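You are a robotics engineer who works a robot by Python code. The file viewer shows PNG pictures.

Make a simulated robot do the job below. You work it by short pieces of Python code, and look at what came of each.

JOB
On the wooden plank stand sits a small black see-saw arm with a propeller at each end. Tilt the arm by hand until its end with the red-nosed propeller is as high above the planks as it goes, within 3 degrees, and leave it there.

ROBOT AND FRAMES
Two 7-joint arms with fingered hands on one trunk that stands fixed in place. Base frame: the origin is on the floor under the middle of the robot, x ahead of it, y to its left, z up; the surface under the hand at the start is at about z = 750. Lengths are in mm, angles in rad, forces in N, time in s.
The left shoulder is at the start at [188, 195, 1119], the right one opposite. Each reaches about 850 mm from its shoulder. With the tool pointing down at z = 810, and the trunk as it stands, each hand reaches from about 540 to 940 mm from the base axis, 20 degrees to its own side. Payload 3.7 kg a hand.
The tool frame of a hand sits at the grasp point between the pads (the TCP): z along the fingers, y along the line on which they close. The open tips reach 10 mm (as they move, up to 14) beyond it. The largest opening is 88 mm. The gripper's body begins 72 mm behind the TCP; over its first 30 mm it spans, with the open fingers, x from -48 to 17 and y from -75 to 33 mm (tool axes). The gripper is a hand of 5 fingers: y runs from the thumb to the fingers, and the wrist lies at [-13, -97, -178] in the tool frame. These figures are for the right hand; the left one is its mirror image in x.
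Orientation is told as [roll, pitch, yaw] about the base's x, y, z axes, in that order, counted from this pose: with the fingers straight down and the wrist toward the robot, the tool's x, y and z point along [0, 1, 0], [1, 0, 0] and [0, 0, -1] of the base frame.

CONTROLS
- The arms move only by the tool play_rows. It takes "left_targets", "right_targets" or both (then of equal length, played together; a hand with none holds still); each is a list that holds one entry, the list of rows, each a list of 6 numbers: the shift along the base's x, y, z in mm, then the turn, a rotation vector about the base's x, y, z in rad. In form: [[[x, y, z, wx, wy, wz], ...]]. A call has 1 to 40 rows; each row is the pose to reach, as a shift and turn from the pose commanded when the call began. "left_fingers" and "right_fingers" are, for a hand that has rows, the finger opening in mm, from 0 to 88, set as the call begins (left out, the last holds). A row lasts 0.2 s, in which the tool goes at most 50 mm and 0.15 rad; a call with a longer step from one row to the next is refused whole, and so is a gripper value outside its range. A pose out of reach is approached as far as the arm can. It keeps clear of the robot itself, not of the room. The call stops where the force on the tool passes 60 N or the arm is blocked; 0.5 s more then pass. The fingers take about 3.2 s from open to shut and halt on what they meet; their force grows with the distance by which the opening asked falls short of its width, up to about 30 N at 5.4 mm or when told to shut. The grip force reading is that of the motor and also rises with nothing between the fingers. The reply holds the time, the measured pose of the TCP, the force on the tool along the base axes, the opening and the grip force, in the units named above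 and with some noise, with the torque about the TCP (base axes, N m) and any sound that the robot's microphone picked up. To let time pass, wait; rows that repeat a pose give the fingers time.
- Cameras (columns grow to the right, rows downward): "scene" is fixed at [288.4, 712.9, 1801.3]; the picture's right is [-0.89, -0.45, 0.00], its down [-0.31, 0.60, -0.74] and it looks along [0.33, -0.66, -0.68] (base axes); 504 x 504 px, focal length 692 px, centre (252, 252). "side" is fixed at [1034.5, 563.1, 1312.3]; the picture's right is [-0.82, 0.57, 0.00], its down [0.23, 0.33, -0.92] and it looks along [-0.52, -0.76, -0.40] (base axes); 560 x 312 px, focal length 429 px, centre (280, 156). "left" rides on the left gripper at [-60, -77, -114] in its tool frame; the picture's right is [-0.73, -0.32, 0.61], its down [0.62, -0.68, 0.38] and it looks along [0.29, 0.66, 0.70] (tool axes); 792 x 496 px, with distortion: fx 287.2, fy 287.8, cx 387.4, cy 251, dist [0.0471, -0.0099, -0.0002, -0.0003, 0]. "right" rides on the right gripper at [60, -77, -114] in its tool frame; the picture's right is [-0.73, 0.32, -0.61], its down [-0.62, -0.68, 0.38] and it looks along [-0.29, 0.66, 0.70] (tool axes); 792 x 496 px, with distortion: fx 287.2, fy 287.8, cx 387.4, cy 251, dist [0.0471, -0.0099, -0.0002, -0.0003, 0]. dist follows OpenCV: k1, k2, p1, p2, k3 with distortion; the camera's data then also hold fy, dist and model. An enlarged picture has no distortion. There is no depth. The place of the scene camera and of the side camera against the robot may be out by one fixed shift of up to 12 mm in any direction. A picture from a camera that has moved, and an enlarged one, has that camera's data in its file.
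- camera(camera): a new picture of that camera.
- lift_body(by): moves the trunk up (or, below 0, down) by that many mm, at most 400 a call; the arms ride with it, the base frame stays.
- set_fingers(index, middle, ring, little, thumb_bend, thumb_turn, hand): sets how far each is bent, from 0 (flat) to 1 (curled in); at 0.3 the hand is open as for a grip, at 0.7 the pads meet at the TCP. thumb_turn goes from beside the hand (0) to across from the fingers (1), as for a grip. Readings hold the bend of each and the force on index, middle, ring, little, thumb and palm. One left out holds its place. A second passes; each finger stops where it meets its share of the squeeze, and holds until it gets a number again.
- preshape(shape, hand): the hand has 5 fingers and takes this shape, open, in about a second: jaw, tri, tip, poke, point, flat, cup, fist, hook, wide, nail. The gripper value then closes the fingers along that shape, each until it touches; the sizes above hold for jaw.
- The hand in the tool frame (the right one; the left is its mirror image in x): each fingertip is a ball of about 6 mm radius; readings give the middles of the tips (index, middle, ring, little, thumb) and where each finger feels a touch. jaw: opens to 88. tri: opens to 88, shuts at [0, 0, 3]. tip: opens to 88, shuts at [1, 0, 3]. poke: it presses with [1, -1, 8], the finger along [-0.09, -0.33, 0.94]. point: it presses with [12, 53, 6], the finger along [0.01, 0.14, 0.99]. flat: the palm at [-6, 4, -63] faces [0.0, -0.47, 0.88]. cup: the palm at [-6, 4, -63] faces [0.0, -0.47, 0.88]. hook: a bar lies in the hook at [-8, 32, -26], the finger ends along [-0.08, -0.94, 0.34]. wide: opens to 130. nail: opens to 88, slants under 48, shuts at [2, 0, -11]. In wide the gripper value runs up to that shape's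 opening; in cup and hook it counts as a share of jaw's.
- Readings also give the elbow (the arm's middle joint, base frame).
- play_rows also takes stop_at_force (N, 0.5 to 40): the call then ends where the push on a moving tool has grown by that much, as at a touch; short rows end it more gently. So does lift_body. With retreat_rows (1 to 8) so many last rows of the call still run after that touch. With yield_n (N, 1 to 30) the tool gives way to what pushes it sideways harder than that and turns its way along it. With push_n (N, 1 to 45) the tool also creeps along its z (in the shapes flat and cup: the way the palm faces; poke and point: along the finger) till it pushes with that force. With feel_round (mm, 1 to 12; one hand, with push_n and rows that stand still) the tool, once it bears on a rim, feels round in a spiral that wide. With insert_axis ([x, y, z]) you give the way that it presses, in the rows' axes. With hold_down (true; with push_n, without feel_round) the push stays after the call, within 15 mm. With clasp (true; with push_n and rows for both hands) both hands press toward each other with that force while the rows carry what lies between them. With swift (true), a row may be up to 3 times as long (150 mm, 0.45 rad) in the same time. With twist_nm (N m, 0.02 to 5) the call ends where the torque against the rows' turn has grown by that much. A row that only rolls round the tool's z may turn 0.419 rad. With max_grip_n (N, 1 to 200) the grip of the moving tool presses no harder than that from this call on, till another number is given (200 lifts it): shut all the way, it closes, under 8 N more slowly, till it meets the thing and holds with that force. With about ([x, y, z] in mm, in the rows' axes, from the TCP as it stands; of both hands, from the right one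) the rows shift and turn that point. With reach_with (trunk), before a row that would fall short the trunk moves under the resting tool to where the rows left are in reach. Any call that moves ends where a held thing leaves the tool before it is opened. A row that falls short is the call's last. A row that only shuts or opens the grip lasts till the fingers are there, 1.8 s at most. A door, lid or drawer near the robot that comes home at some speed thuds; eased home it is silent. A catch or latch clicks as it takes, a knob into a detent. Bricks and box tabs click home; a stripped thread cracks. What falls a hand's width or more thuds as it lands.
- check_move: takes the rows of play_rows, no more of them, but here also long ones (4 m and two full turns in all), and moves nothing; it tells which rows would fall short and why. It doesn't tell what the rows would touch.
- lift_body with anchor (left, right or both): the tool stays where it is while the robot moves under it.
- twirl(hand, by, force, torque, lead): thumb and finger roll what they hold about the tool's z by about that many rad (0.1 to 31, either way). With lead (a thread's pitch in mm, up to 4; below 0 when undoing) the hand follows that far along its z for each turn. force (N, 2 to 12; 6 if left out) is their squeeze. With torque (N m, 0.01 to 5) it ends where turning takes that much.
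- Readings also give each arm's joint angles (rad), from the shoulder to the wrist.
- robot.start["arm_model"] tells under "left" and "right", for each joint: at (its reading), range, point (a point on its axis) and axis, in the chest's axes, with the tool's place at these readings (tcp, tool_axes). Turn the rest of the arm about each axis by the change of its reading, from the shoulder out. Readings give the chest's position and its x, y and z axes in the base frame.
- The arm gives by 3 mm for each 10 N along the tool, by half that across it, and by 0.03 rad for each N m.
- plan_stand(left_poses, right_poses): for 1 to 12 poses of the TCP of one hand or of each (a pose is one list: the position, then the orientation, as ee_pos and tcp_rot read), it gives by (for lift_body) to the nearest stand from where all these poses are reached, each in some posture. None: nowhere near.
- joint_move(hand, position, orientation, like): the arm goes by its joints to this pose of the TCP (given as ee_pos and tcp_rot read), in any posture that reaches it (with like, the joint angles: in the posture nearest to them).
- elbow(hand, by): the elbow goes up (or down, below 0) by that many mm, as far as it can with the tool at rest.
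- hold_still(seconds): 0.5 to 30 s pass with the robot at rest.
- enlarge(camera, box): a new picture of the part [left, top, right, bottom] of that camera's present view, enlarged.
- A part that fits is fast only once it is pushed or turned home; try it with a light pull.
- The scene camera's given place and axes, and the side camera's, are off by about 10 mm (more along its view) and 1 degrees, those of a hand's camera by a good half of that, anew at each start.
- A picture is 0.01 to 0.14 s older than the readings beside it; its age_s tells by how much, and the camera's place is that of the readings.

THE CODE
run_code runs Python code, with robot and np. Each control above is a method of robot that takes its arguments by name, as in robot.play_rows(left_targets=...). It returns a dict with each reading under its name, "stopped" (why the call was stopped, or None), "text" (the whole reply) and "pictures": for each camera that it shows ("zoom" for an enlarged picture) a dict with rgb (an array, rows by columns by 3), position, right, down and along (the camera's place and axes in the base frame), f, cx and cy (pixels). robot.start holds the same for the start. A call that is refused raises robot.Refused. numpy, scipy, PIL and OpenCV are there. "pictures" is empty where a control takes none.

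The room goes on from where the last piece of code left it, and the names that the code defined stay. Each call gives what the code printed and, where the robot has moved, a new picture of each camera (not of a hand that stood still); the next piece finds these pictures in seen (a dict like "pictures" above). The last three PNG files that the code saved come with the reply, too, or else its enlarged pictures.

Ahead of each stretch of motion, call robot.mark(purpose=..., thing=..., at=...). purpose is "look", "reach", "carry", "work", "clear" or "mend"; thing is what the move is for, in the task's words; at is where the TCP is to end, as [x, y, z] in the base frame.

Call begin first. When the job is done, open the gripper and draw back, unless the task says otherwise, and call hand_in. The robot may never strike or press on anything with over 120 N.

Request:
begin()

```text
The code runs in /workdir/runs/start0.
time: 0.0
left_ee_pos: [534.8, 265.8, 1112.6]
left_tcp_rot: [0.001, -0.001, -0.002]
left_wrist_force: [-0.8, 0.1, 0.6]
left_wrist_torque: [0.03, 0.01, 0.02]
left_finger_gap: 87.6
left_grasp_force: 0.1
left_shape: jaw
left_bend: [0.3, 0.3, 0.3, 0.3, 0.3, 0.97]
left_finger forces: [0.0, 0.1, 0.1, 0.0, 0.1, 0.0]
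left_fingertips: [[-4.3, 49.2, 1.9], [9.2, 49.1, 3.1], [22.5, 50.1, -0.7], [36.2, 48.0, -16.4], [0.3, -49.4, 0.7]]
left_joint angles: [1.625, 1.059, -0.346, 2.307, 1.353, -2.011, 0.901]
left_elbow: [355.0, 479.3, 1070.2]
right_ee_pos: [547.2, -233.6, 1174.5]
right_tcp_rot: [-0.002, -0.001, -0.001]
right_wrist_force: [-0.3, 0.2, 0.0]
right_wrist_torque: [-0.01, 0.02, -0.04]
right_finger_gap: 87.6
right_grasp_force: 0.0
right_shape: jaw
right_bend: [0.3, 0.3, 0.3, 0.3, 0.3, 0.97]
right_finger forces: [0.0, 0.0, 0.0, 0.1, 0.0, 0.0]
right_fingertips: [[4.9, 48.7, 2.6], [-9.2, 50.3, 3.1], [-22.9, 49.9, -0.6], [-36.1, 47.7, -15.8], [0.0, -50.0, 0.9]]
right_joint angles: [2.072, 0.993, -0.703, 2.162, -1.686, 2.011, -2.143]
right_elbow: [384.3, -462.0, 1143.5]
trunk travel left (down, up): [-144.0, 272.0]
chest position: [171.5, -0.7, 1128.0]
chest axes: [[0.8835, -0.0002, -0.4684], [0.0002, 1.0, 0.0], [0.4684, -0.0001, 0.8835]]
at 0 s; pictures: scene, right, left, side
```

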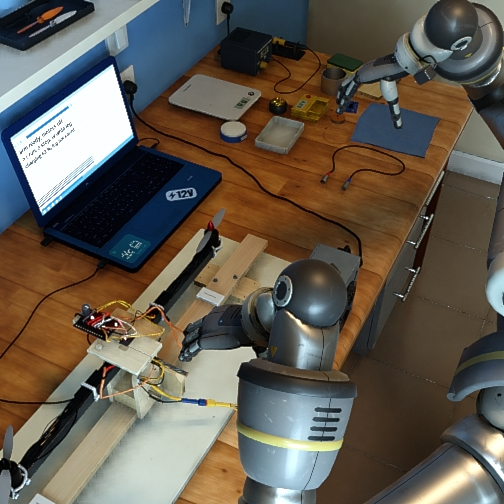

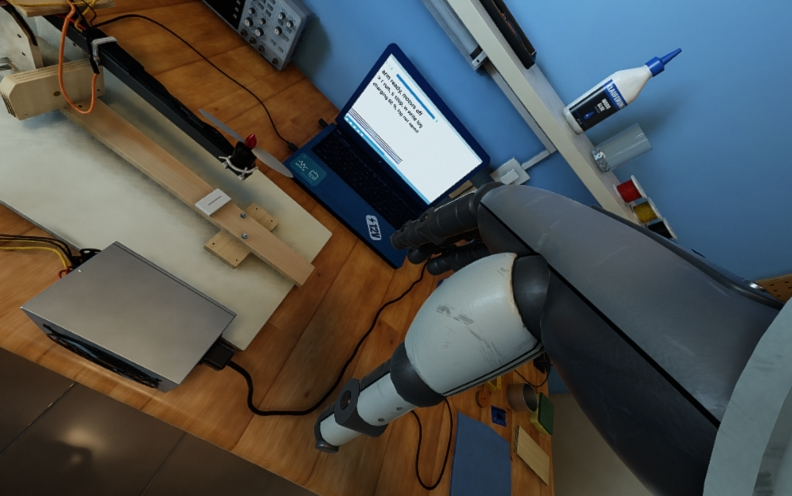

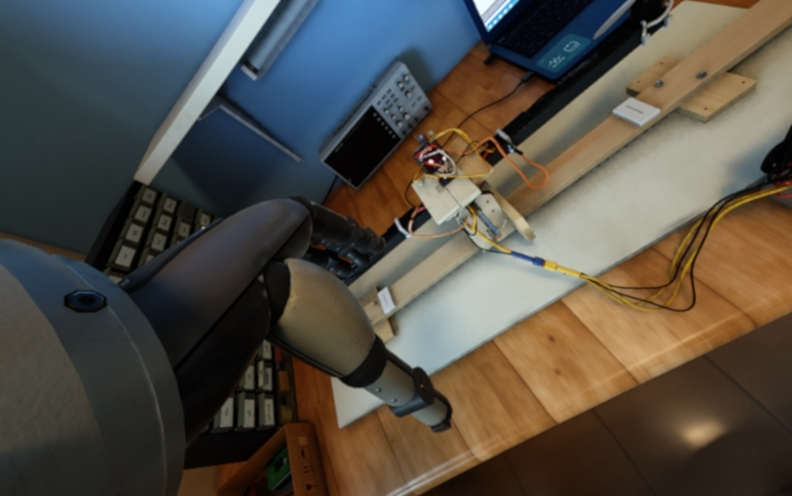

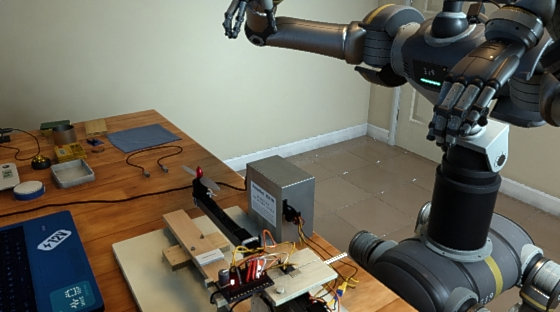

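```python
from PIL import Image
import pickle
print(robot.start.keys())
P=robot.start['pictures']
for k,v in P.items():
    print(k,{a:(b if a!='rgb' else b.shape) for a,b in v.items()})
    Image.fromarray(v['rgb']).save(f'start_{k}.jpg')
Z={}
def zoom(cam,box,name):
    r=robot.enlarge(camera=cam,box=box)
    p=r['pictures']['zoom']; Z[name]=p
    Image.fromarray(p['rgb']).save(name+'.png')
    print(name,{a:(b if a!='rgb' else b.shape) for a,b in p.items()})
    return p
zoom('scene',[0,180,324,504],'s1')
zoom('side',[130,130,380,312],'d1')
zoom('scene',[0,50,150,230],'s2')
```

```text
dict_keys(['stopped', 'text', 'time', 'left_ee_pos', 'left_tcp_rot', 'left_wrist_force', 'left_wrist_torque', 'left_finger_gap', 'left_grasp_force', 'left_shape', 'left_bend', 'left_finger forces', 'left_fingertips', 'left_joint angles', 'left_elbow', 'right_ee_pos', 'right_tcp_rot', 'right_wrist_force', 'right_wrist_torque', 'right_finger_gap', 'right_grasp_force', 'right_shape', 'right_bend', 'right_finger forces', 'right_fingertips', 'right_joint angles', 'right_elbow', 'trunk travel left (down, up)', 'chest position', 'chest axes', 'pictures', 'arm_model'])
scene {'position': array([ 288.4,  712.9, 1801.3]), 'right': array([-0.8908, -0.4544,  0.    ]), 'down': array([-0.3075,  0.6028, -0.7363]), 'along': array([ 0.3346, -0.6559, -0.6766]), 'f': 692.4, 'cx': 252.0, 'cy': 252.0, 'age_s': 0.108, 'rgb': (504, 504, 3)}
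right {'position': array([ 469.3, -172.5, 1290.4]), 'right': array([ 0.3221, -0.7268,  0.6067]), 'down': array([-0.6819, -0.6227, -0.384 ]), 'along': array([ 0.6568, -0.29  , -0.6961]), 'f': 287.2, 'cx': 387.4, 'cy': 251.0, 'fy': 287.8, 'dist': array([ 0.0471, -0.0099, -0.0002, -0.0003,  0.    ]), 'model': 'radial', 'age_s': 0.04, 'rgb': (496, 792, 3)}
left {'position': array([ 458.2,  206.5, 1227.7]), 'right': array([-0.3231, -0.7253, -0.6078]), 'down': array([-0.6811,  0.6241, -0.3828]), 'along': array([ 0.657 ,  0.2904, -0.6958]), 'f': 287.2, 'cx': 387.4, 'cy': 251.0, 'fy': 287.8, 'dist': array([ 0.0471, -0.0099, -0.0002, -0.0003,  0.    ]), 'model': 'radial', 'age_s': 0.049, 'rgb': (496, 792, 3)}
side {'position': array([1034.5,  563.1, 1312.3]), 'right': array([-0.8248,  0.5654,  0.    ]), 'down': array([ 0.2253,  0.3286, -0.9172]), 'along': array([-0.5186, -0.7565, -0.3984]), 'f': 428.6, 'cx': 280.0, 'cy': 156.0, 'age_s': 0.126, 'rgb': (312, 560, 3)}
s1 {'position': array([ 288.4,  712.9, 1801.3]), 'right': array([-0.8908, -0.4544,  0.    ]), 'down': array([-0.3075,  0.6028, -0.7363]), 'along': array([ 0.3346, -0.6559, -0.6766]), 'f': 1077.0, 'cx': 392.0, 'cy': 112.0, 'age_s': 0.108, 'rgb': (504, 504, 3)}
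d1 {'position': array([1034.5,  563.1, 1312.3]), 'right': array([-0.8248,  0.5654,  0.    ]), 'down': array([ 0.2253,  0.3286, -0.9172]), 'along': array([-0.5186, -0.7565, -0.3984]), 'f': 734.8, 'cx': 322.9, 'cy': 44.6, 'age_s': 0.126, 'rgb': (312, 560, 3)}
s2 {'position': array([ 288.4,  712.9, 1801.3]), 'right': array([-0.8908, -0.4544,  0.    ]), 'down': array([-0.3075,  0.6028, -0.7363]), 'along': array([ 0.3346, -0.6559, -0.6766]), 'f': 1938.6, 'cx': 705.6, 'cy': 565.6, 'age_s': 0.108, 'rgb': (504, 504, 3)}
at 0 s; pictures: s1.png, d1.png, s2.png
```

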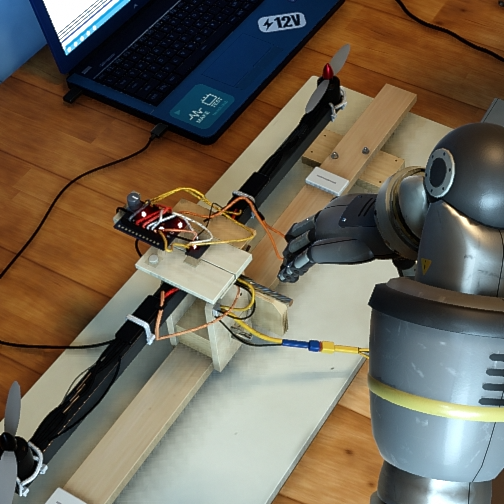

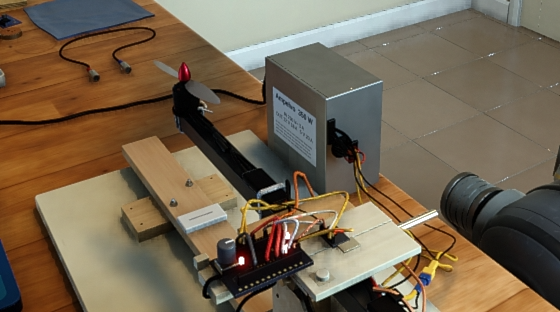

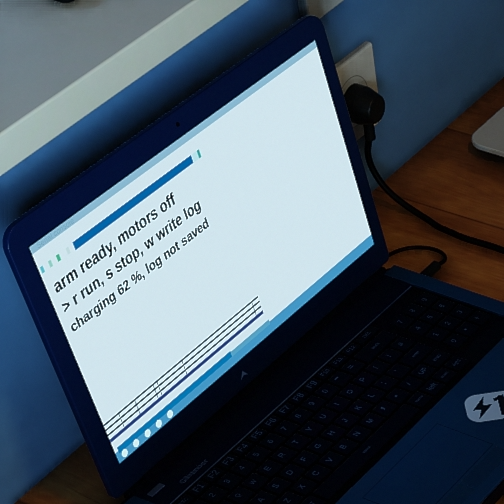

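```python
zoom('right',[0,0,340,300],'r1')
zoom('left',[340,90,600,350],'l1')
zoom('scene',[0,384,120,504],'s3')
```

```text
r1 {'position': array([ 469.3, -172.5, 1290.4]), 'right': array([ 0.3221, -0.7268,  0.6067]), 'down': array([-0.6819, -0.6227, -0.384 ]), 'along': array([ 0.6568, -0.29  , -0.6961]), 'f': 490.2, 'cx': 663.4, 'cy': 414.9, 'age_s': 0.04, 'rgb': (498, 792, 3)}
l1 {'position': array([ 458.2,  206.5, 1227.7]), 'right': array([-0.3231, -0.7253, -0.6078]), 'down': array([-0.6811,  0.6241, -0.3828]), 'along': array([ 0.657 ,  0.2904, -0.6958]), 'f': 557.9, 'cx': 239.7, 'cy': 307.4, 'age_s': 0.049, 'rgb': (498, 792, 3)}
s3 {'position': array([ 288.4,  712.9, 1801.3]), 'right': array([-0.8908, -0.4544,  0.    ]), 'down': array([-0.3075,  0.6028, -0.7363]), 'along': array([ 0.3346, -0.6559, -0.6766]), 'f': 2907.9, 'cx': 1058.4, 'cy': -554.4, 'age_s': 0.108, 'rgb': (504, 504, 3)}
at 0 s; pictures: r1.png, l1.png, s3.png
```

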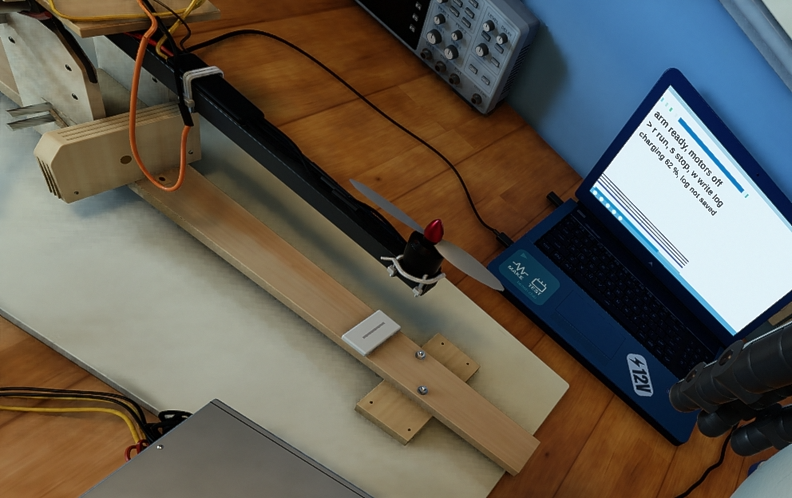

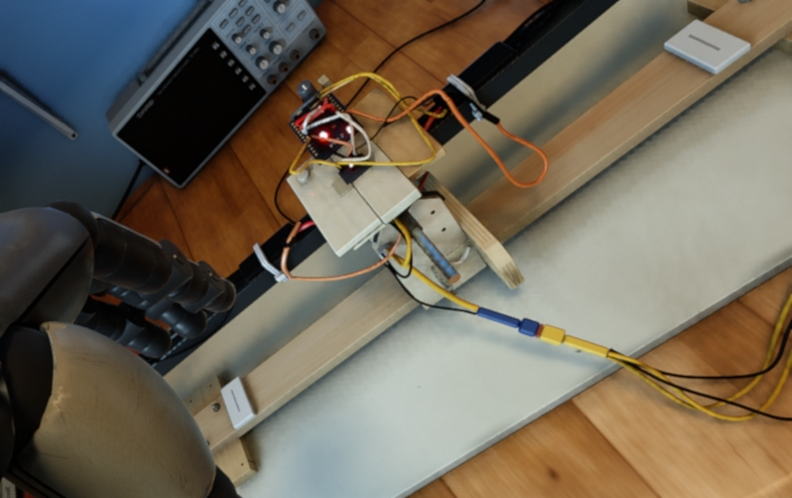

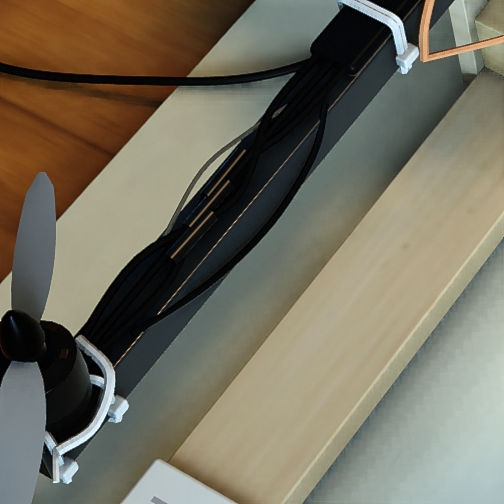

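```python
zoom('scene',[150,195,270,315],'s4')
zoom('scene',[65,290,205,430],'s5')
zoom('left',[480,0,792,200],'l2')
```

```text
s4 {'position': array([ 288.4,  712.9, 1801.3]), 'right': array([-0.8908, -0.4544,  0.    ]), 'down': array([-0.3075,  0.6028, -0.7363]), 'along': array([ 0.3346, -0.6559, -0.6766]), 'f': 2907.9, 'cx': 428.4, 'cy': 239.4, 'age_s': 0.108, 'rgb': (504, 504, 3)}
s5 {'position': array([ 288.4,  712.9, 1801.3]), 'right': array([-0.8908, -0.4544,  0.    ]), 'down': array([-0.3075,  0.6028, -0.7363]), 'along': array([ 0.3346, -0.6559, -0.6766]), 'f': 2492.5, 'cx': 673.2, 'cy': -136.8, 'age_s': 0.108, 'rgb': (504, 504, 3)}
l2 {'position': array([ 458.2,  206.5, 1227.7]), 'right': array([-0.3231, -0.7253, -0.6078]), 'down': array([-0.6811,  0.6241, -0.3828]), 'along': array([ 0.657 ,  0.2904, -0.6958]), 'f': 736.0, 'cx': -204.5, 'cy': 621.8, 'age_s': 0.049, 'rgb': (498, 792, 3)}
at 0 s; pictures: s4.png, s5.png, l2.png
```

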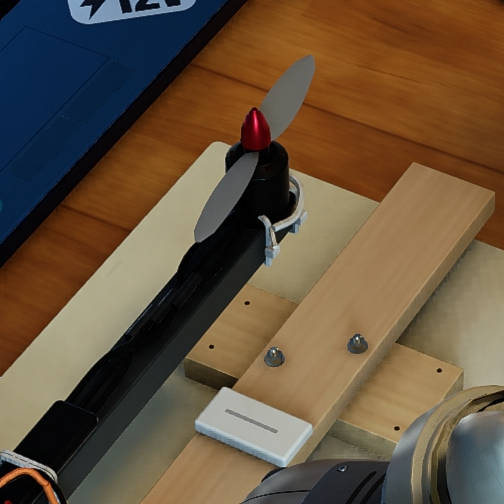

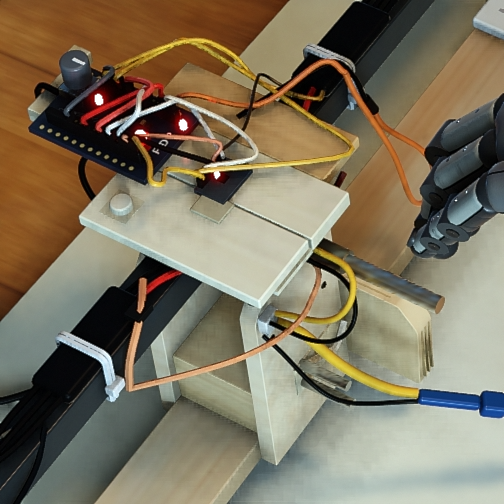

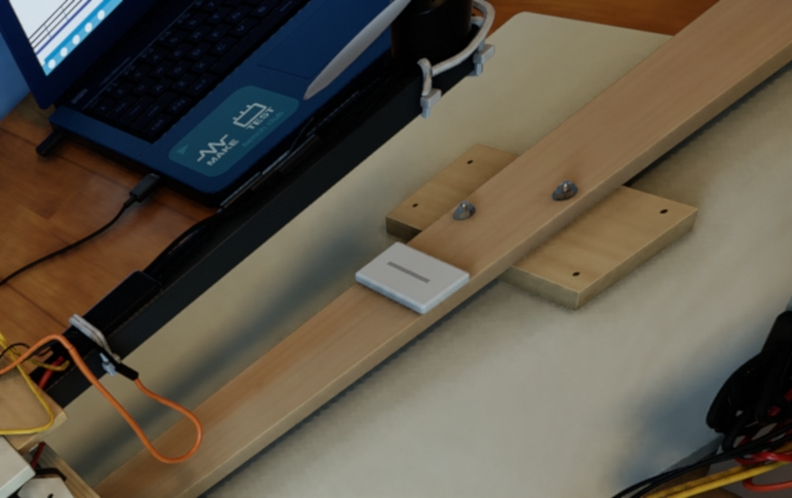

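```python
import cv2
for k,v in P.items(): Z[k]=v
def ray(p,uv):
    if 'dist' in p:
        K=np.array([[p['f'],0,p['cx']],[0,p['fy'],p['cy']],[0,0,1]])
        x,y=cv2.undistortPoints(np.array([[uv]],float),K,np.array(p['dist']))[0,0]
    else:
        x=(uv[0]-p['cx'])/p['f']; y=(uv[1]-p['cy'])/p['f']
    d=x*np.array(p['right'])+y*np.array(p['down'])+np.array(p['along'])
    return np.array(p['position'],float), d/np.linalg.norm(d)
def tri(obs):
    A=np.zeros((3,3));b=np.zeros(3);R=[]
    for n,uv in obs.items():
        o,d=ray(Z[n],uv);M=np.eye(3)-np.outer(d,d);A+=M;b+=M@o;R.append((o,M))
    X=np.linalg.solve(A,b)
    return X,[round(float(np.linalg.norm(M@(X-o))),1) for o,M in R]
def onz(n,uv,z):
    o,d=ray(Z[n],uv);return o+d*(z-o[2])/d[2]
def proj(p,X):
    v=np.array(X,float)-p['position'];c=np.array([v@p['right'],v@p['down'],v@p['along']])
    if 'dist' in p:
        K=np.array([[p['f'],0,p['cx']],[0,p['fy'],p['cy']],[0,0,1]])
        return cv2.projectPoints(c[None],np.zeros(3),np.zeros(3),K,np.array(p['dist']))[0][0,0]
    return np.array([p['cx']+p['f']*c[0]/c[2],p['cy']+p['f']*c[1]/c[2]])
OBS={
'red':{'s4':(255,108),'d1':(184,63),'r1':(437,220)},
'padR':{'s4':(251,421),'d1':(202,216),'r1':(373,330),'l2':(408,271)},
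'scr1':{'s4':(274,355),'r1':(421,354),'l2':(464,209),'d1':(173,202)},
'scr2':{'s4':(357,342),'r1':(423,390),'l2':(565,189),'d1':(189,182)},
'pl1':{'s4':(414,163),'r1':(539,441),'d1':(122,145)},
'pl2':{'s4':(494,192),'r1':(516,471),'d1':(150,137)},
'h1':{'s4':(247,302),'l2':(470,161),'r1':(442,343)},
'h2':{'s4':(211,346),'l2':(415,205)},
'h3':{'s4':(439,370),'l2':(664,211),'r1':(408,430)},
'h4':{'s4':(397,428),'l2':(576,273),'r1':(372,403)},
'tieR1':{'s4':(270,255),'l2':(429,101),'r1':(392,270)},
'tieR2':{'s4':(298,218),'l2':(483,55),'r1':(419,290)},
'button':{'s5':(121,201),'l1':(302,176),'d1':(322,273)},
'platec':{'s5':(260,301),'l1':(337,254)},
'tieL':{'s5':(115,388),'l1':(279,276)},
'tieRin':{'l2':(108,366),'r1':(189,105),'s5':(352,100)},
'rodend':{'s5':(441,304),'l1':(455,278),'d1':(436,213)},
}
np.set_printoptions(precision=1,suppress=True)
for k,o in OBS.items(): print(k,*tri(o))
```

```text
red [ 765.1  -74.6 1003.9] [21.6, 6.5, 19.8]
padR [763.1 -57.7 819.9] [30.5, 5.7, 14.6, 20.6]
scr1 [ 777.1 -103.2  815.1] [30.8, 14.6, 22.0, 6.0]
scr2 [ 745.7 -128.6  815.6] [30.8, 15.1, 21.9, 5.7]
pl1 [ 783.  -256.7  822.9] [23.6, 22.2, 6.7]
pl2 [ 740.4 -257.5  820.2] [22.9, 24.9, 9.0]
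h1 [ 786.8 -110.   837.5] [34.5, 22.8, 12.4]
h2 [ 830.4 -123.6  783.4] [26.9, 26.9]
h3 [ 704.  -138.5  808. ] [31.2, 21.9, 12.9]
h4 [705.2 -97.7 807.5] [30.2, 21.5, 12.5]
tieR1 [747.7 -57.5 932.1] [29.2, 19.5, 10.8]
tieR2 [748.2 -82.2 932.4] [29.7, 20.2, 10.6]
button [800.  220.7 957.6] [23.2, 22.2, 2.2]
platec [709.6 236.4 968.3] [20.6, 20.6]
tieL [752.1 284.4 941.9] [20.1, 20.1]
tieRin [748.8 108.8 933.8] [18.0, 10.8, 27.4]
rodend [660.5 189.  935.2] [21.4, 19.5, 4.9]
at 0 s; pictures: none, as the robot has not moved
```

```python
from scipy.spatial.transform import Rotation as Rot
from PIL import ImageDraw
R0=np.array([[0,1,0],[1,0,0],[0,0,-1]],float).T
def Rtool(rpy): return Rot.from_euler('xyz',rpy).as_matrix()@R0
def tips(r,h): return np.array(r[h+'_ee_pos'])+np.array(r[h+'_fingertips'])@Rtool(r[h+'_tcp_rot']).T
S=robot.start
def zq(cam,box,name):
    p=robot.enlarge(camera=cam,box=box)['pictures']['zoom'];Z[name]=p;return p
def draw(p,pts,col='red',im=None):
    im=im or Image.fromarray(p['rgb']);d=ImageDraw.Draw(im)
    for X in pts:
        u,v=proj(p,X);d.ellipse([u-2,v-2,u+2,v+2],outline=col)
    return im
def cat(ims,name):
    W=sum(i.width for i in ims);H=max(i.height for i in ims);o=Image.new('RGB',(W,H));x=0
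    for i in ims:o.paste(i,(x,0));x+=i.width
    o.save(name)
a=zq('scene',[325,55,415,145],'sR');b=zq('scene',[160,295,250,385],'sL')
cat([draw(a,tips(S,'right')),draw(b,tips(S,'left'))],'a.png')
a=zq('side',[200,0,300,56],'dR');b=zq('side',[400,100,500,156],'dL')
cat([draw(a,tips(S,'right')),draw(b,tips(S,'left'))],'b.png')
a=zq('right',[280,200,500,470],'rH');b=zq('left',[290,200,500,450],'lH')
cat([draw(a,tips(S,'right')),draw(b,tips(S,'left'))],'c.png')
```

```text
at 0 s; pictures: a.png, b.png, c.png
```

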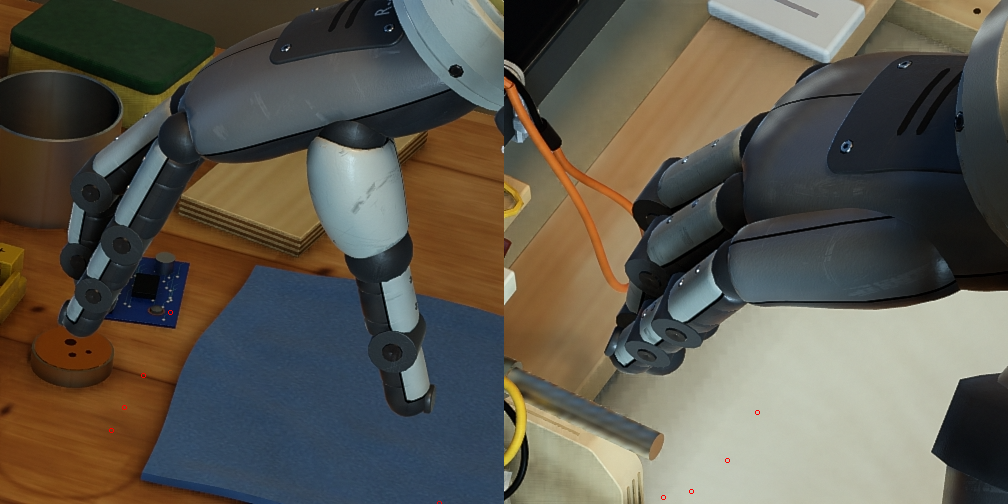

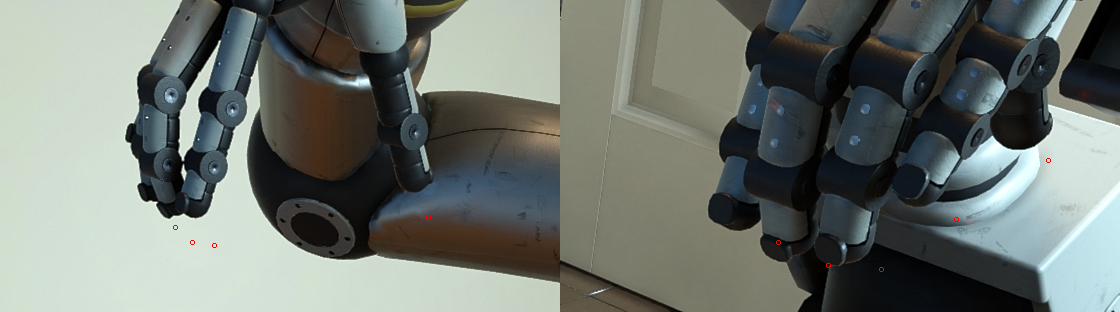

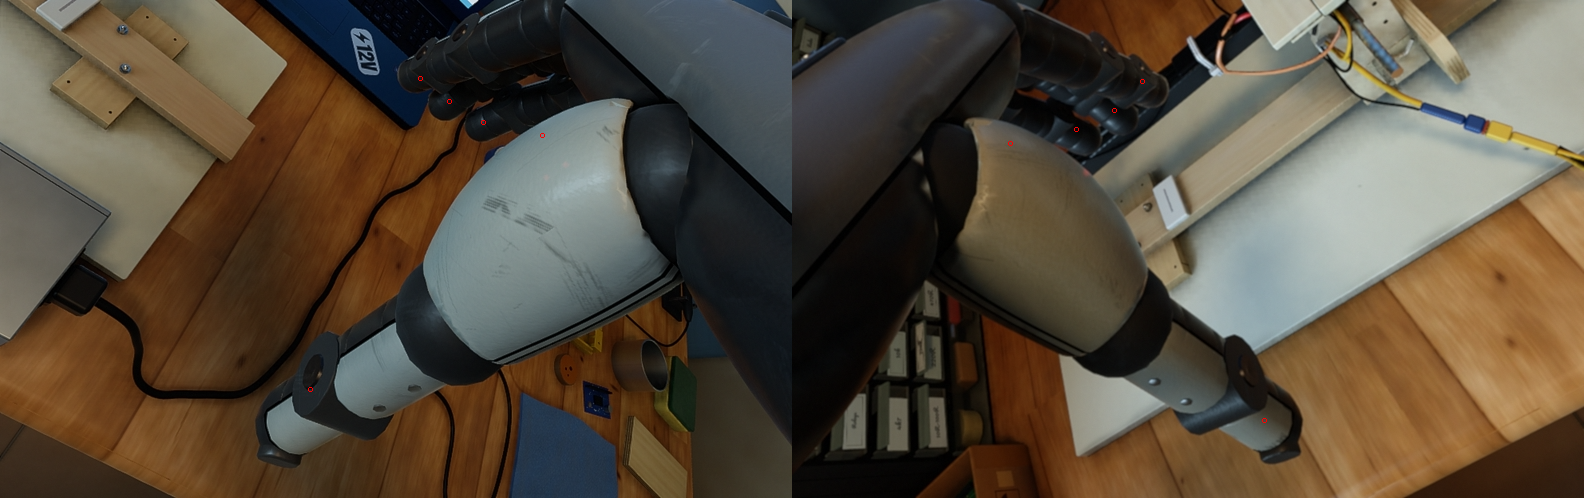

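```python
from scipy.optimize import least_squares
def camof(n): return n if n in('scene','side','left','right') else {'s':'scene','d':'side','l':'left','r':'right'}[n[0]]
CN=['scene','side','left','right']
def corr(n,C):
    p=dict(Z[n]);c=C[camof(n)]
    M=np.array([p['right'],p['down'],p['along']]).T
    p['position']=np.array(p['position'])+M@c[:3]
    M2=M@Rot.from_rotvec(c[3:]).as_matrix()
    p['right'],p['down'],p['along']=M2.T
    return p
tR=tips(S,'right');tL=tips(S,'left')
KN=[('sR',(84,318),tR[0]),('sR',(413,399),tR[4]),('dR',(198,203),tR[0]),('dR',(172,205),tR[1]),('dR',(414,177),tR[4]),
('dL',(169,209),tL[0]),('dL',(220,243),tL[1]),('dL',(274,243),tL[2]),('dL',(352,185),tL[3]),('dL',(462,127),tL[4]),
('rH',(413,73),tR[0]),('rH',(445,104),tR[1]),('rH',(483,123),tR[2]),('rH',(283,438),tR[4]),
('lH',(1152-792,90),tL[0]),('lH',(1122-792,121),tL[1]),('lH',(1083-792,139),tL[2]),('lH',(1275-792,436),tL[4])]
OBS['boardc1']={'s4':(219,141),'r1':(569,384),'l2':(521,12),'d1':(35,196)}
OBS['blk1']={'s4':(463,368),'l2':(697,208),'r1':(406,444)}
OBS['psu1']={'r1':(216,399),'d1':(326,99)}
OBS['mat1']={'scene':(369,103),'side':(107,135),'right':(505,438)}
del OBS['mat1']
def bundle():
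    keys=list(OBS);X0=np.array([tri(OBS[k])[0] for k in keys])
    def res(x):
        C={n:x[6*i:6*i+6] for i,n in enumerate(CN)};X=x[24:].reshape(-1,3);r=[]
        cc={}
        def g(n):
            if n not in cc: cc[n]=corr(n,C)
            return cc[n]
        for k,Xk in zip(keys,X):
            for n,uv in OBS[k].items():
                o,d=ray(g(n),uv);v=Xk-o;r+=list((v-d*(v@d))/1.0)
        for n,uv,Xk in KN:
            o,d=ray(g(n),uv);v=Xk-o;r+=list((v-d*(v@d))/2.5)
        for n in CN:
            s=1 if n in('scene','side') else .55
            r+=list(C[n][:3]/(12*s))+list(C[n][3:]/(0.017*s))
        return np.array(r)
    s=least_squares(res,np.r_[np.zeros(24),X0.ravel()],loss='soft_l1',x_scale=np.r_[np.tile([1,1,1,.001,.001,.001],4),np.ones(X0.size)])
    return {n:s.x[6*i:6*i+6] for i,n in enumerate(CN)}
C=bundle()
for n in CN: print(n,C[n][:3],np.degrees(C[n][3:]))
def tri2(obs):
    A=np.zeros((3,3));b=np.zeros(3);R=[]
    for n,uv in obs.items():
        o,d=ray(corr(n,C),uv);M=np.eye(3)-np.outer(d,d);A+=M;b+=M@o;R.append((o,M))
    X=np.linalg.solve(A,b)
    return X,[round(float(np.linalg.norm(M@(X-o))),1) for o,M in R]
for k,o in OBS.items(): print(k,*tri2(o))
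for n,uv,Xk in KN:
    o,d=ray(corr(n,C),uv);v=Xk-o;print(n,v-d*(v@d))
```

```text
scene [  2.2   3.8 -14.6] [-1.6  0.3 -0.5]
side [ 8.6  1.  -0.6] [-0.8  0.  -0.4]
left [-2.4 -3.  -4.2] [ 0.1  0.  -0.3]
right [ 2.5 -0.2 10.2] [ 0.1 -0.  -0. ]
red [762.  -69.9 984.5] [0.7, 0.3, 0.5]
padR [762.1 -55.  802.2] [0.3, 1.0, 0.4, 0.6]
scr1 [ 776.  -100.9  797.7] [0.3, 0.5, 0.3, 0.3]
scr2 [ 744.4 -126.9  797.8] [0.6, 0.7, 0.5, 0.6]
pl1 [ 780.  -254.4  795.7] [0.3, 0.2, 0.2]
pl2 [ 737.1 -255.9  792. ] [2.0, 3.5, 3.8]
h1 [ 791.3 -111.3  815.3] [4.4, 5.1, 1.3]
h2 [ 815.3 -106.8  778.8] [0.1, 0.1]
h3 [ 708.2 -142.4  781.1] [0.2, 0.3, 0.6]
h4 [ 709.8 -100.8  779.7] [0.3, 0.5, 0.2]
tieR1 [750.2 -57.3 915. ] [0.7, 0.2, 0.7]
tieR2 [750.2 -82.1 916. ] [0.6, 0.5, 1.1]
button [794.1 230.3 946.1] [0.3, 1.3, 1.0]
platec [713.1 244.  941.9] [0.3, 0.3]
tieL [755.6 294.7 916.5] [0.5, 0.5]
tieRin [754.6 112.3 913.1] [0.6, 0.3, 0.5]
rodend [654.3 197.  920. ] [0.2, 0.7, 0.9]
boardc1 [ 895.8 -249.8  765.4] [1.2, 1.4, 0.5, 0.6]
blk1 [ 698.2 -149.8  779.3] [1.2, 1.6, 2.7]
psu1 [596.4 -54.  899.8] [0.5, 0.5]
sR [-1.5 -0.4 -0.2]
sR [ 0.5 -0.5  1. ]
dR [ 1.1 -0.4 -0.8]
dR [-0.4  0.   1.1]
dR [ 0.9 -0.5 -0.5]
dL [-1.4  2.  -0.1]
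dL [-1.6  1.   2. ]
dL [-1.   0.8  1.1]
dL [-0.2  0.8 -0.7]
dL [ 1.1 -1.2 -1.2]
rH [-1.  -1.3 -0.5]
rH [0.3 0.1 0.2]
rH [-0.7 -0.2 -0.6]
rH [3.2 0.3 0.3]
lH [-0.3  0.9  0.1]
lH [ 0.2 -0.3 -0. ]
lH [-0.  -0.7 -0.5]
lH [ 2.  -0.2  0.3]
at 0 s; pictures: none, as the robot has not moved
```

```python
del OBS['h1'],OBS['pl2']
C=bundle()
a=zq('right',[0,10,130,130],'r2');b=zq('left',[430,170,550,265],'l3')
cat([Image.fromarray(a['rgb']),Image.fromarray(b['rgb'])],'a.png')
def gam(p,g=0.5): return Image.fromarray((255*(p['rgb']/255.)**g).astype(np.uint8))
a=zq('scene',[20,375,110,465],'s6');b=zq('scene',[0,420,84,504],'s7');c=zq('scene',[95,345,190,440],'s8')
cat([gam(a),gam(b),gam(c,.8)],'b.png')
a=zq('left',[330,200,450,345],'l4');b=zq('side',[190,230,350,312],'d2')
cat([gam(a,.6),gam(b,.7)],'c.png')
```

```text
at 0 s; pictures: a.png, b.png, c.png
```

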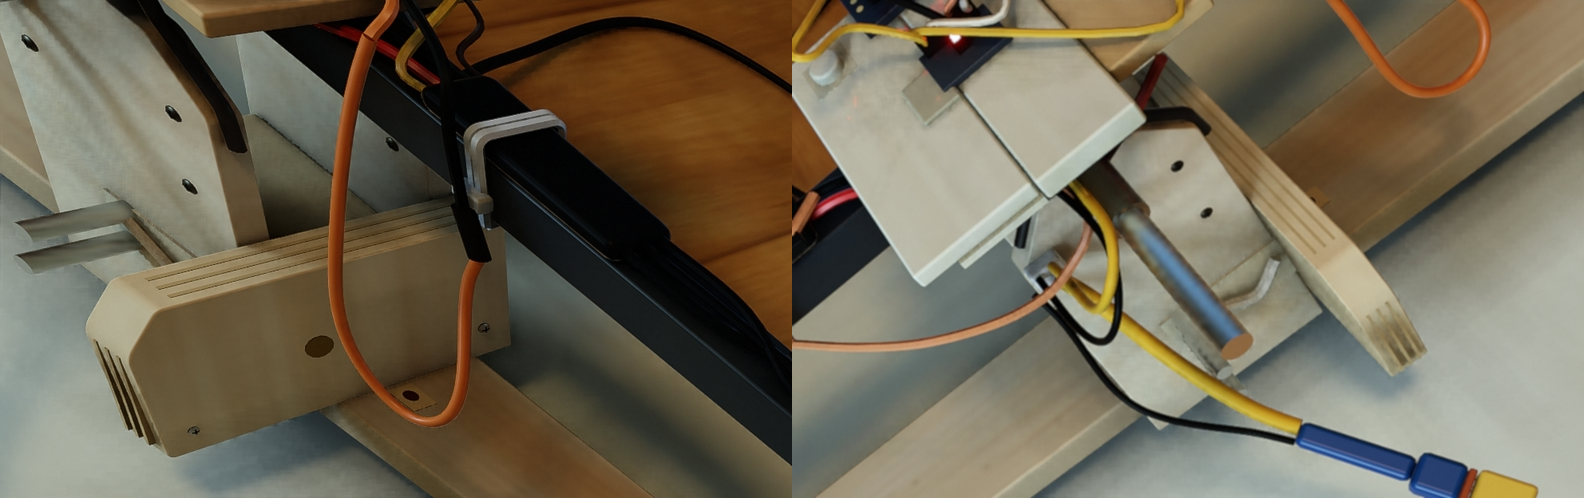

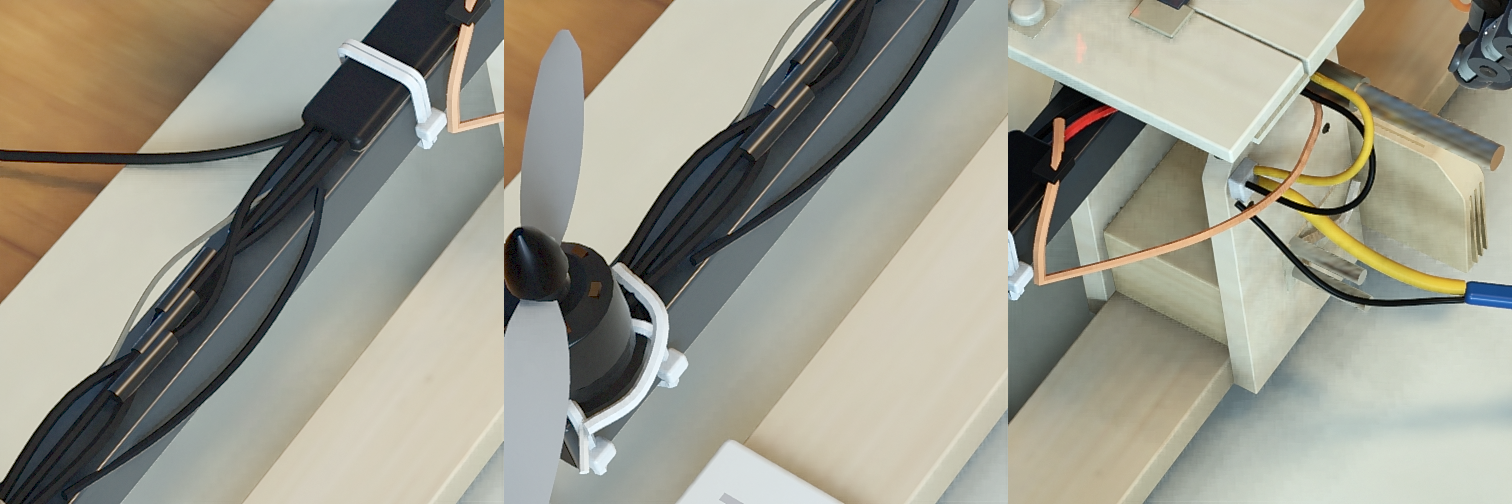

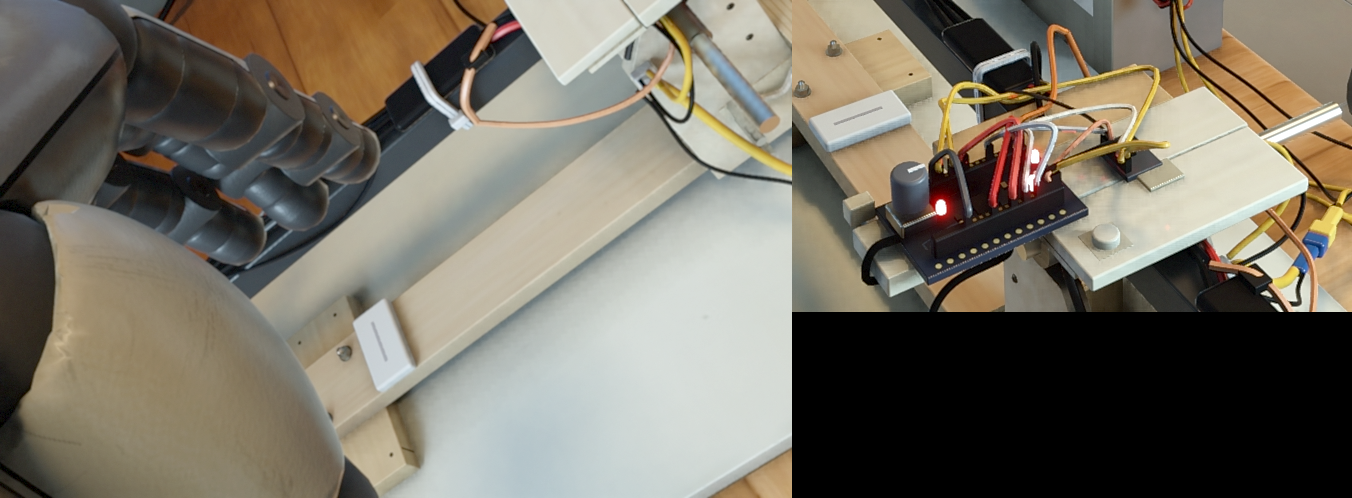

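```python
def onz2(n,uv,z):
    o,d=ray(corr(n,C),uv);return o+d*(z-o[2])/d[2]
print('padL corner',tri2({'s7':(735-504,440),'l4':(384,299)}))
print('padL ctr',onz2('l4',(382,344),802),[onz2('l4',u,802) for u in[(384,299),(354,320),(381,390),(414,366)]])
print('padR',[onz2('l2',u,802) for u in[(397,242),(356,276),(423,309),(469,276)]])
print('tie far',tri2({'s6':(347,45),'l4':(415,66)}),'tie near',tri2({'s6':(415,76),'l4':(432,99)}),'tie head',tri2({'s6':(431,124),'l4':(459,121)}))
print('esc far end',tri2({'s6':(304,112),'l4':(385,103)}),'esc near',tri2({'s6':(356,143),'l4':(401,128)}))
print('black nose',[onz2('s7',(520-504,232),z) for z in(975,980,985,990,995)])
print('tie heads',[onz2('s7',u,916) for u in[(673-504,365),(601-504,453)]])
print('blade tip',[onz2('s7',(567-504,30),z) for z in(965,970)])
print('red blade',tri2({'s4':(311,55),'r1':(503,291),'d1':(154,62)}),tri2({'s4':(197,240),'r1':(350,181),'d1':(219,102),'l2':(305,97)}))
print('rod',tri2({'s8':(1497-1008,156),'l3':(1238-792,346),'d2':(1337-792,110)}))
def line(obs):
    N=[];D=[]
    for n,(a,b) in obs.items():
        p=corr(n,C);o,d1=ray(p,a);_,d2=ray(p,b);nn=np.cross(d1,d2);nn/=np.linalg.norm(nn);N.append(nn);D.append(nn@o)
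    N=np.array(N);D=np.array(D)
    return lambda y:np.linalg.lstsq(N[:,[0,2]],D-N[:,1]*y,rcond=None)[0]
for z in(925,930,935):
    print('top near edge',z,onz2('s6',(140,395),z),onz2('s6',(400,112),z),onz2('r2',(500,177),z),onz2('r2',(790,392),z))
for z in(905,910,915):
    print('bot near edge',z,onz2('s6',(130,465),z),onz2('s6',(415,150),z),onz2('r2',(510,236),z),onz2('r2',(790,447),z),onz2('l4',(260,275),z),onz2('l4',(520,75),z))
for k in('red','padR','tieR1','tieR2'):print(k,tri2(OBS[k]))
```

```text
padL corner (array([794. , 420.6, 798.7]), [0.5, 0.5])
padL ctr [767.6 431.2 802. ] [array([792.1, 418.9, 802. ]), array([793.9, 442.6, 802. ]), array([743.3, 442.5, 802. ]), array([742.6, 417.8, 802. ])]
padR [array([783.9, -68.5, 802. ]), array([783.2, -42.3, 802. ]), array([736.1, -41. , 802. ]), array([735., -66., 802.])]
tie far (array([780.1, 293.5, 935.9]), [0.3, 0.3]) tie near (array([757.1, 293.8, 936.5]), [0.7, 0.7]) tie head (array([755.6, 294. , 916. ]), [0.3, 0.3])
esc far end (array([778.2, 315.1, 933.3]), [0.7, 0.7]) esc near (array([762.1, 314.9, 930.2]), [0.3, 0.3])
black nose [array([777. , 457.5, 975. ]), array([774. , 459.1, 980. ]), array([771. , 460.7, 985. ]), array([768. , 462.3, 990. ]), array([765. , 463.9, 995. ])]
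tie heads [array([758.2, 448.3, 916. ]), array([758.5, 472.4, 916. ])]
blade tip [array([808.4, 409.9, 965. ]), array([805.3, 411.7, 970. ])]
red blade (array([ 770.4, -134.3,  962.3]), [0.9, 0.4, 0.5]) (array([754.7,  -7.9, 964. ]), [0.4, 0.9, 1.0, 0.9])
rod (array([654.3, 196.9, 920. ]), [0.3, 0.5, 0.6])
top near edge 925 [767.8 398.2 925. ] [760.8 298.8 925. ] [759.  109.1 925. ] [765.   26.2 925. ]
top near edge 930 [765. 400. 930.] [758.1 301.3 930. ] [755.1 105.2 930. ] [761.   23.4 930. ]
top near edge 935 [762.3 401.9 935. ] [755.4 303.7 935. ] [751.2 101.2 935. ] [757.   20.5 935. ]
bot near edge 905 [768.2 407.7 905. ] [760.7 297.3 905. ] [759.9 108.1 905. ] [763.7  22.8 905. ] [773.4 427.  905. ] [762.8 262.  905. ]
bot near edge 910 [765.5 409.4 910. ] [758.  299.7 910. ] [756.2 104.4 910. ] [759.9  20.2 910. ] [768.6 423.6 910. ] [758.2 261.1 910. ]
bot near edge 915 [762.8 411.2 915. ] [755.3 302.  915. ] [752.4 100.6 915. ] [756.1  17.6 915. ] [763.8 420.2 915. ] [753.5 260.3 915. ]
red (array([761.9, -70.1, 984.7]), [0.8, 0.4, 0.6])
padR (array([762. , -55.2, 802.5]), [0.3, 0.9, 0.3, 0.6])
tieR1 (array([750.1, -57.5, 915.2]), [0.6, 0.3, 0.7])
tieR2 (array([750.1, -82.3, 916.3]), [0.5, 0.6, 1.1])
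at 0 s; pictures: none, as the robot has not moved
```

```python
f=line({'scene':((0,88),(150,2)),'left':((150,183),(278,5)),'right':((470,30),(600,195))})
print('shelf edge x,z',f(0),f(350))
p0=np.array(S['left_ee_pos'])
rows=[list(np.array(t)-p0)+[0,0,0] for t in[(768,350,985),(768,350,940),(768,340,868)]]
print(robot.check_move(left_targets=[rows])['text'])
PIV=np.array([766.5,195,920.]);U=np.array([0.017,1,0]);U/=np.linalg.norm(U);AX=np.array([U[1],-U[0],0]);UP=np.array([0,0,1.])
def armpt(r,h,th,w=0): return PIV+w*AX+(r*np.cos(th)+h*np.sin(th))*U+(-r*np.sin(th)+h*np.cos(th))*UP
pts=[armpt(r,10,0,w) for r in(135,155,175,195) for w in(-10,0,10)]
cat([draw(corr('s6',C),pts,im=gam(Z['s6'])),draw(corr('l4',C),pts,im=gam(Z['l4']))],'a.png')
```

```text
shelf edge x,z [1181.2 1150.1] [1227.6 1141.4]
every row is in reach
left fingertips at the last pose, as now bent (base frame): [[817.0, 335.0, 867.0], [818.0, 349.0, 866.0], [818.0, 363.0, 869.0], [816.0, 376.0, 885.0], [718.0, 340.0, 868.0]]
at 0 s; pictures: scene, side, a.png
```

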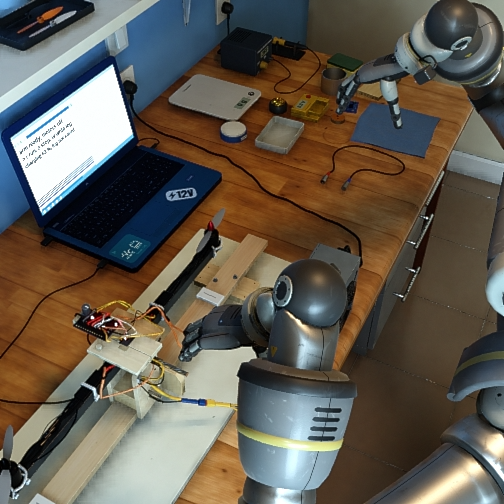

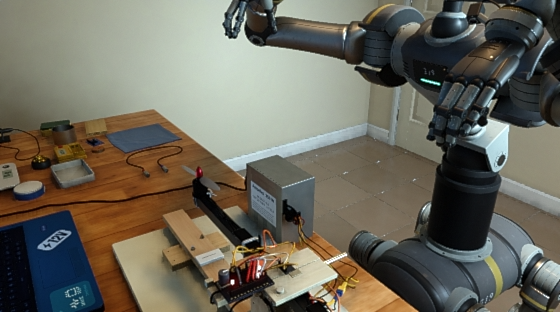

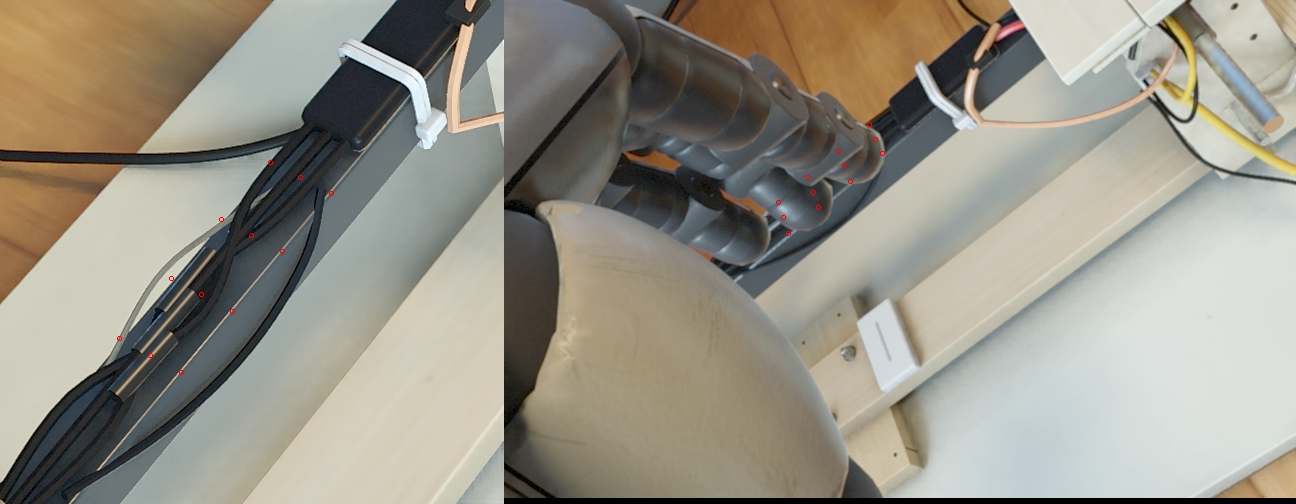

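```python
RP=155;WP=-2
hover=armpt(RP,10,0,WP)+np.array([1,1,9+25])
robot.mark(purpose='reach',thing='black see-saw arm',at=[float(v) for v in hover])
r=robot.preshape(shape='poke',hand='left');print(r['text'])
p0=np.array(r['left_ee_pos'])
def bez(ps,n):
    out=[]
    for t in np.linspace(0,1,n+1)[1:]:
        s=t*t*(3-2*t);q=np.array(ps,float)
        while len(q)>1:q=q[:-1]*(1-s)+q[1:]*s
        out.append(q[0])
    return np.array(out)
path=bez([p0,hover+np.array([-10,0,130]),hover],13)
print(np.linalg.norm(np.diff(np.vstack([p0,path]),axis=0),axis=1))
r=robot.play_rows(left_targets=[[list(map(float,q-p0))+[0,0,0] for q in path]]);print(r['text'])
cmd=hover.copy();print(hover,tips(r,'left'))
```

```text
time: 1.6
left_ee_pos: [534.7, 265.9, 1112.7]
left_tcp_rot: [0.001, -0.001, -0.002]
left_wrist_force: [0.4, 0.8, 0.7]
left_wrist_torque: [0.01, -0.02, -0.02]
left_finger_gap: 0.3
left_grasp_force: 0.1
left_shape: poke
left_bend: [0.67, 0.89, 0.91, 0.92, 1.0, 0.91]
left_finger forces: [0.0, 0.1, 0.0, 0.0, 0.0, 0.0]
left_fingertips: [[-1.6, 3.5, 4.5], [7.6, -2.3, -34.8], [20.8, -5.8, -41.2], [32.0, -6.6, -45.1], [-10.8, 1.1, -30.6]]
left_joint angles: [1.625, 1.059, -0.346, 2.309, 1.353, -2.011, 0.901]
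left_elbow: [355.0, 479.3, 1070.2]
right_ee_pos: [547.2, -233.4, 1174.6]
right_tcp_rot: [-0.002, -0.001, -0.001]
right_wrist_force: [0.3, 0.1, 0.6]
right_wrist_torque: [0.02, -0.02, -0.03]
right_finger_gap: 87.6
right_grasp_force: 0.1
right_shape: jaw
right_bend: [0.3, 0.3, 0.3, 0.3, 0.3, 0.97]
right_finger forces: [0.0, 0.0, 0.0, 0.0, 0.1, 0.0]
right_fingertips: [[4.9, 48.7, 2.6], [-9.2, 50.3, 3.1], [-22.9, 49.9, -0.6], [-36.1, 47.7, -15.8], [0.0, -50.0, 0.9]]
right_joint angles: [2.072, 0.993, -0.703, 2.162, -1.686, 2.011, -2.145]
right_elbow: [384.3, -462.0, 1143.5]
trunk travel left (down, up): [-144.0, 272.0]
chest position: [171.5, -0.7, 1128.0]
chest axes: [[0.8835, 0.0, -0.4683], [0.0, 1.0, 0.0], [0.4683, 0.0, 0.8835]]
[ 8.  21.7 31.2 36.5 38.  36.5 33.3 29.5 25.7 21.9 17.6 11.9  4.4]
time: 4.6
left_ee_pos: [770.6, 350.8, 962.4]
left_tcp_rot: [0.001, -0.001, -0.002]
left_wrist_force: [-0.2, 0.2, 0.3]
left_wrist_torque: [0.0, 0.01, 0.03]
left_finger_gap: 0.3
left_grasp_force: 0.0
left_shape: poke
left_bend: [0.71, 0.93, 0.95, 0.96, 1.0, 1.0]
left_finger forces: [0.0, 0.0, 0.0, 0.0, 0.0, 0.1]
left_fingertips: [[-1.5, 0.3, 2.0], [8.4, -3.1, -39.6], [20.7, -5.8, -45.5], [31.1, -7.4, -51.9], [-4.9, -2.1, -35.4]]
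left_joint angles: [1.562, 0.897, -0.726, 1.475, 0.974, -1.356, 0.351]
left_elbow: [394.4, 444.2, 1032.2]
right_ee_pos: [547.2, -233.5, 1174.6]
right_tcp_rot: [-0.002, -0.001, -0.001]
right_wrist_force: [0.3, -0.5, -0.4]
right_wrist_torque: [-0.02, -0.01, 0.02]
right_finger_gap: 87.6
right_grasp_force: 0.1
right_shape: jaw
right_bend: [0.3, 0.3, 0.3, 0.3, 0.3, 0.97]
right_finger forces: [0.1, 0.0, 0.0, 0.1, 0.0, 0.0]
right_fingertips: [[4.9, 48.7, 2.6], [-9.2, 50.3, 3.1], [-22.9, 49.9, -0.6], [-36.1, 47.7, -15.8], [0.0, -50.0, 0.9]]
right_joint angles: [2.068, 0.993, -0.703, 2.162, -1.688, 2.007, -2.145]
right_elbow: [387.6, -461.5, 1146.0]
left joints allow a turn about the tool's z of: [1.396, -2.269]
trunk travel left (down, up): [-144.0, 272.0]
chest position: [171.1, -0.7, 1128.5]
chest axes: [[0.8844, 0.0, -0.4668], [0.0, 1.0, 0.0], [0.4668, 0.0, 0.8844]]
[768.1 351.  964. ] [[ 770.9  349.3  960.4]
 [ 767.5  359.2 1002. ]
 [ 764.8  371.5 1007.9]
 [ 763.2  381.9 1014.3]
 [ 768.5  345.9  997.8]]
at 5 s; pictures: scene, left, side
```

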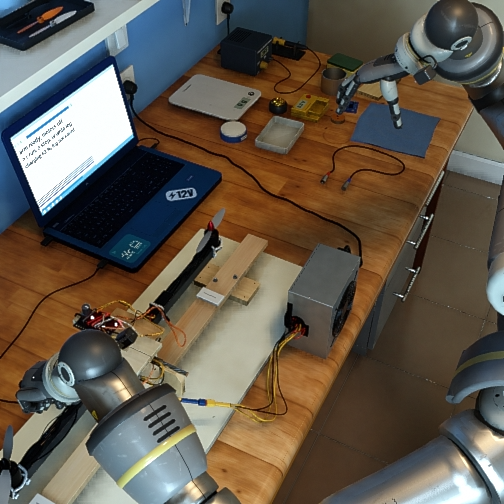

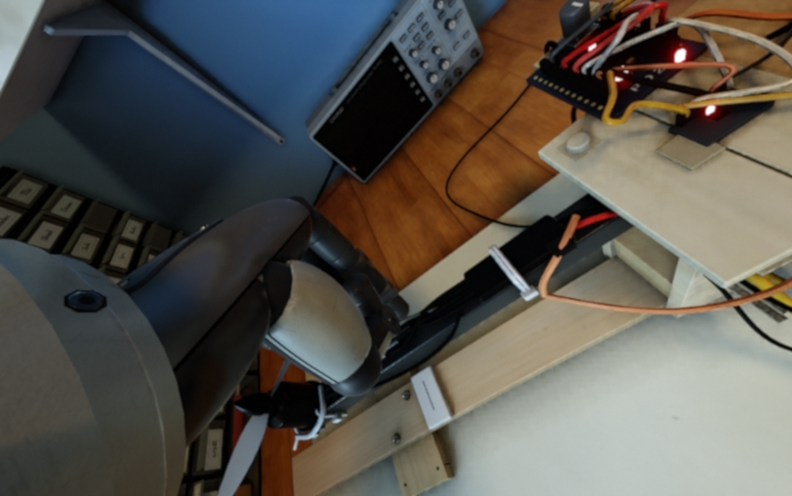

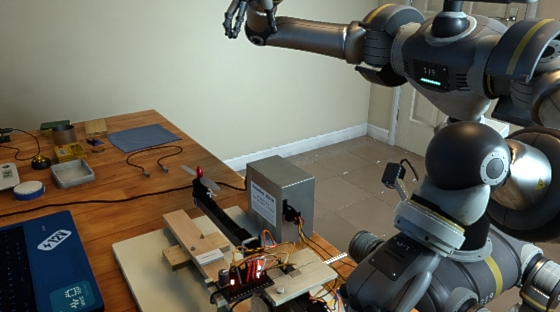

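```python
a=zq('left',[220,230,580,470],'l5');b=zq('scene',[0,350,120,470],'s9')
pts=[armpt(rr,h,0,w) for rr in(135,155,175,195) for h,w in((10,-10),(10,10),(-10,-10))]+[armpt(265,65,0),tri2(OBS['button'])[0],tri2(OBS['tieL'])[0],(792,419,802),(743,418,802)]
im=draw(corr('l5',C),pts,im=gam(a,.6));im=draw(corr('l5',C),tips(r,'left'),'lime',im)
im2=draw(corr('s9',C),pts,im=gam(b,.6));im2=draw(corr('s9',C),tips(r,'left'),'lime',im2)
cat([im,im2],'a.png')
print(a['position'],seen['left']['position'])
print(robot.camera(camera='left')['text'])
```

```text
[ 692.5  292.  1075.4] [ 692.5  292.  1075.4]
taken
at 5 s; pictures: a.png
```

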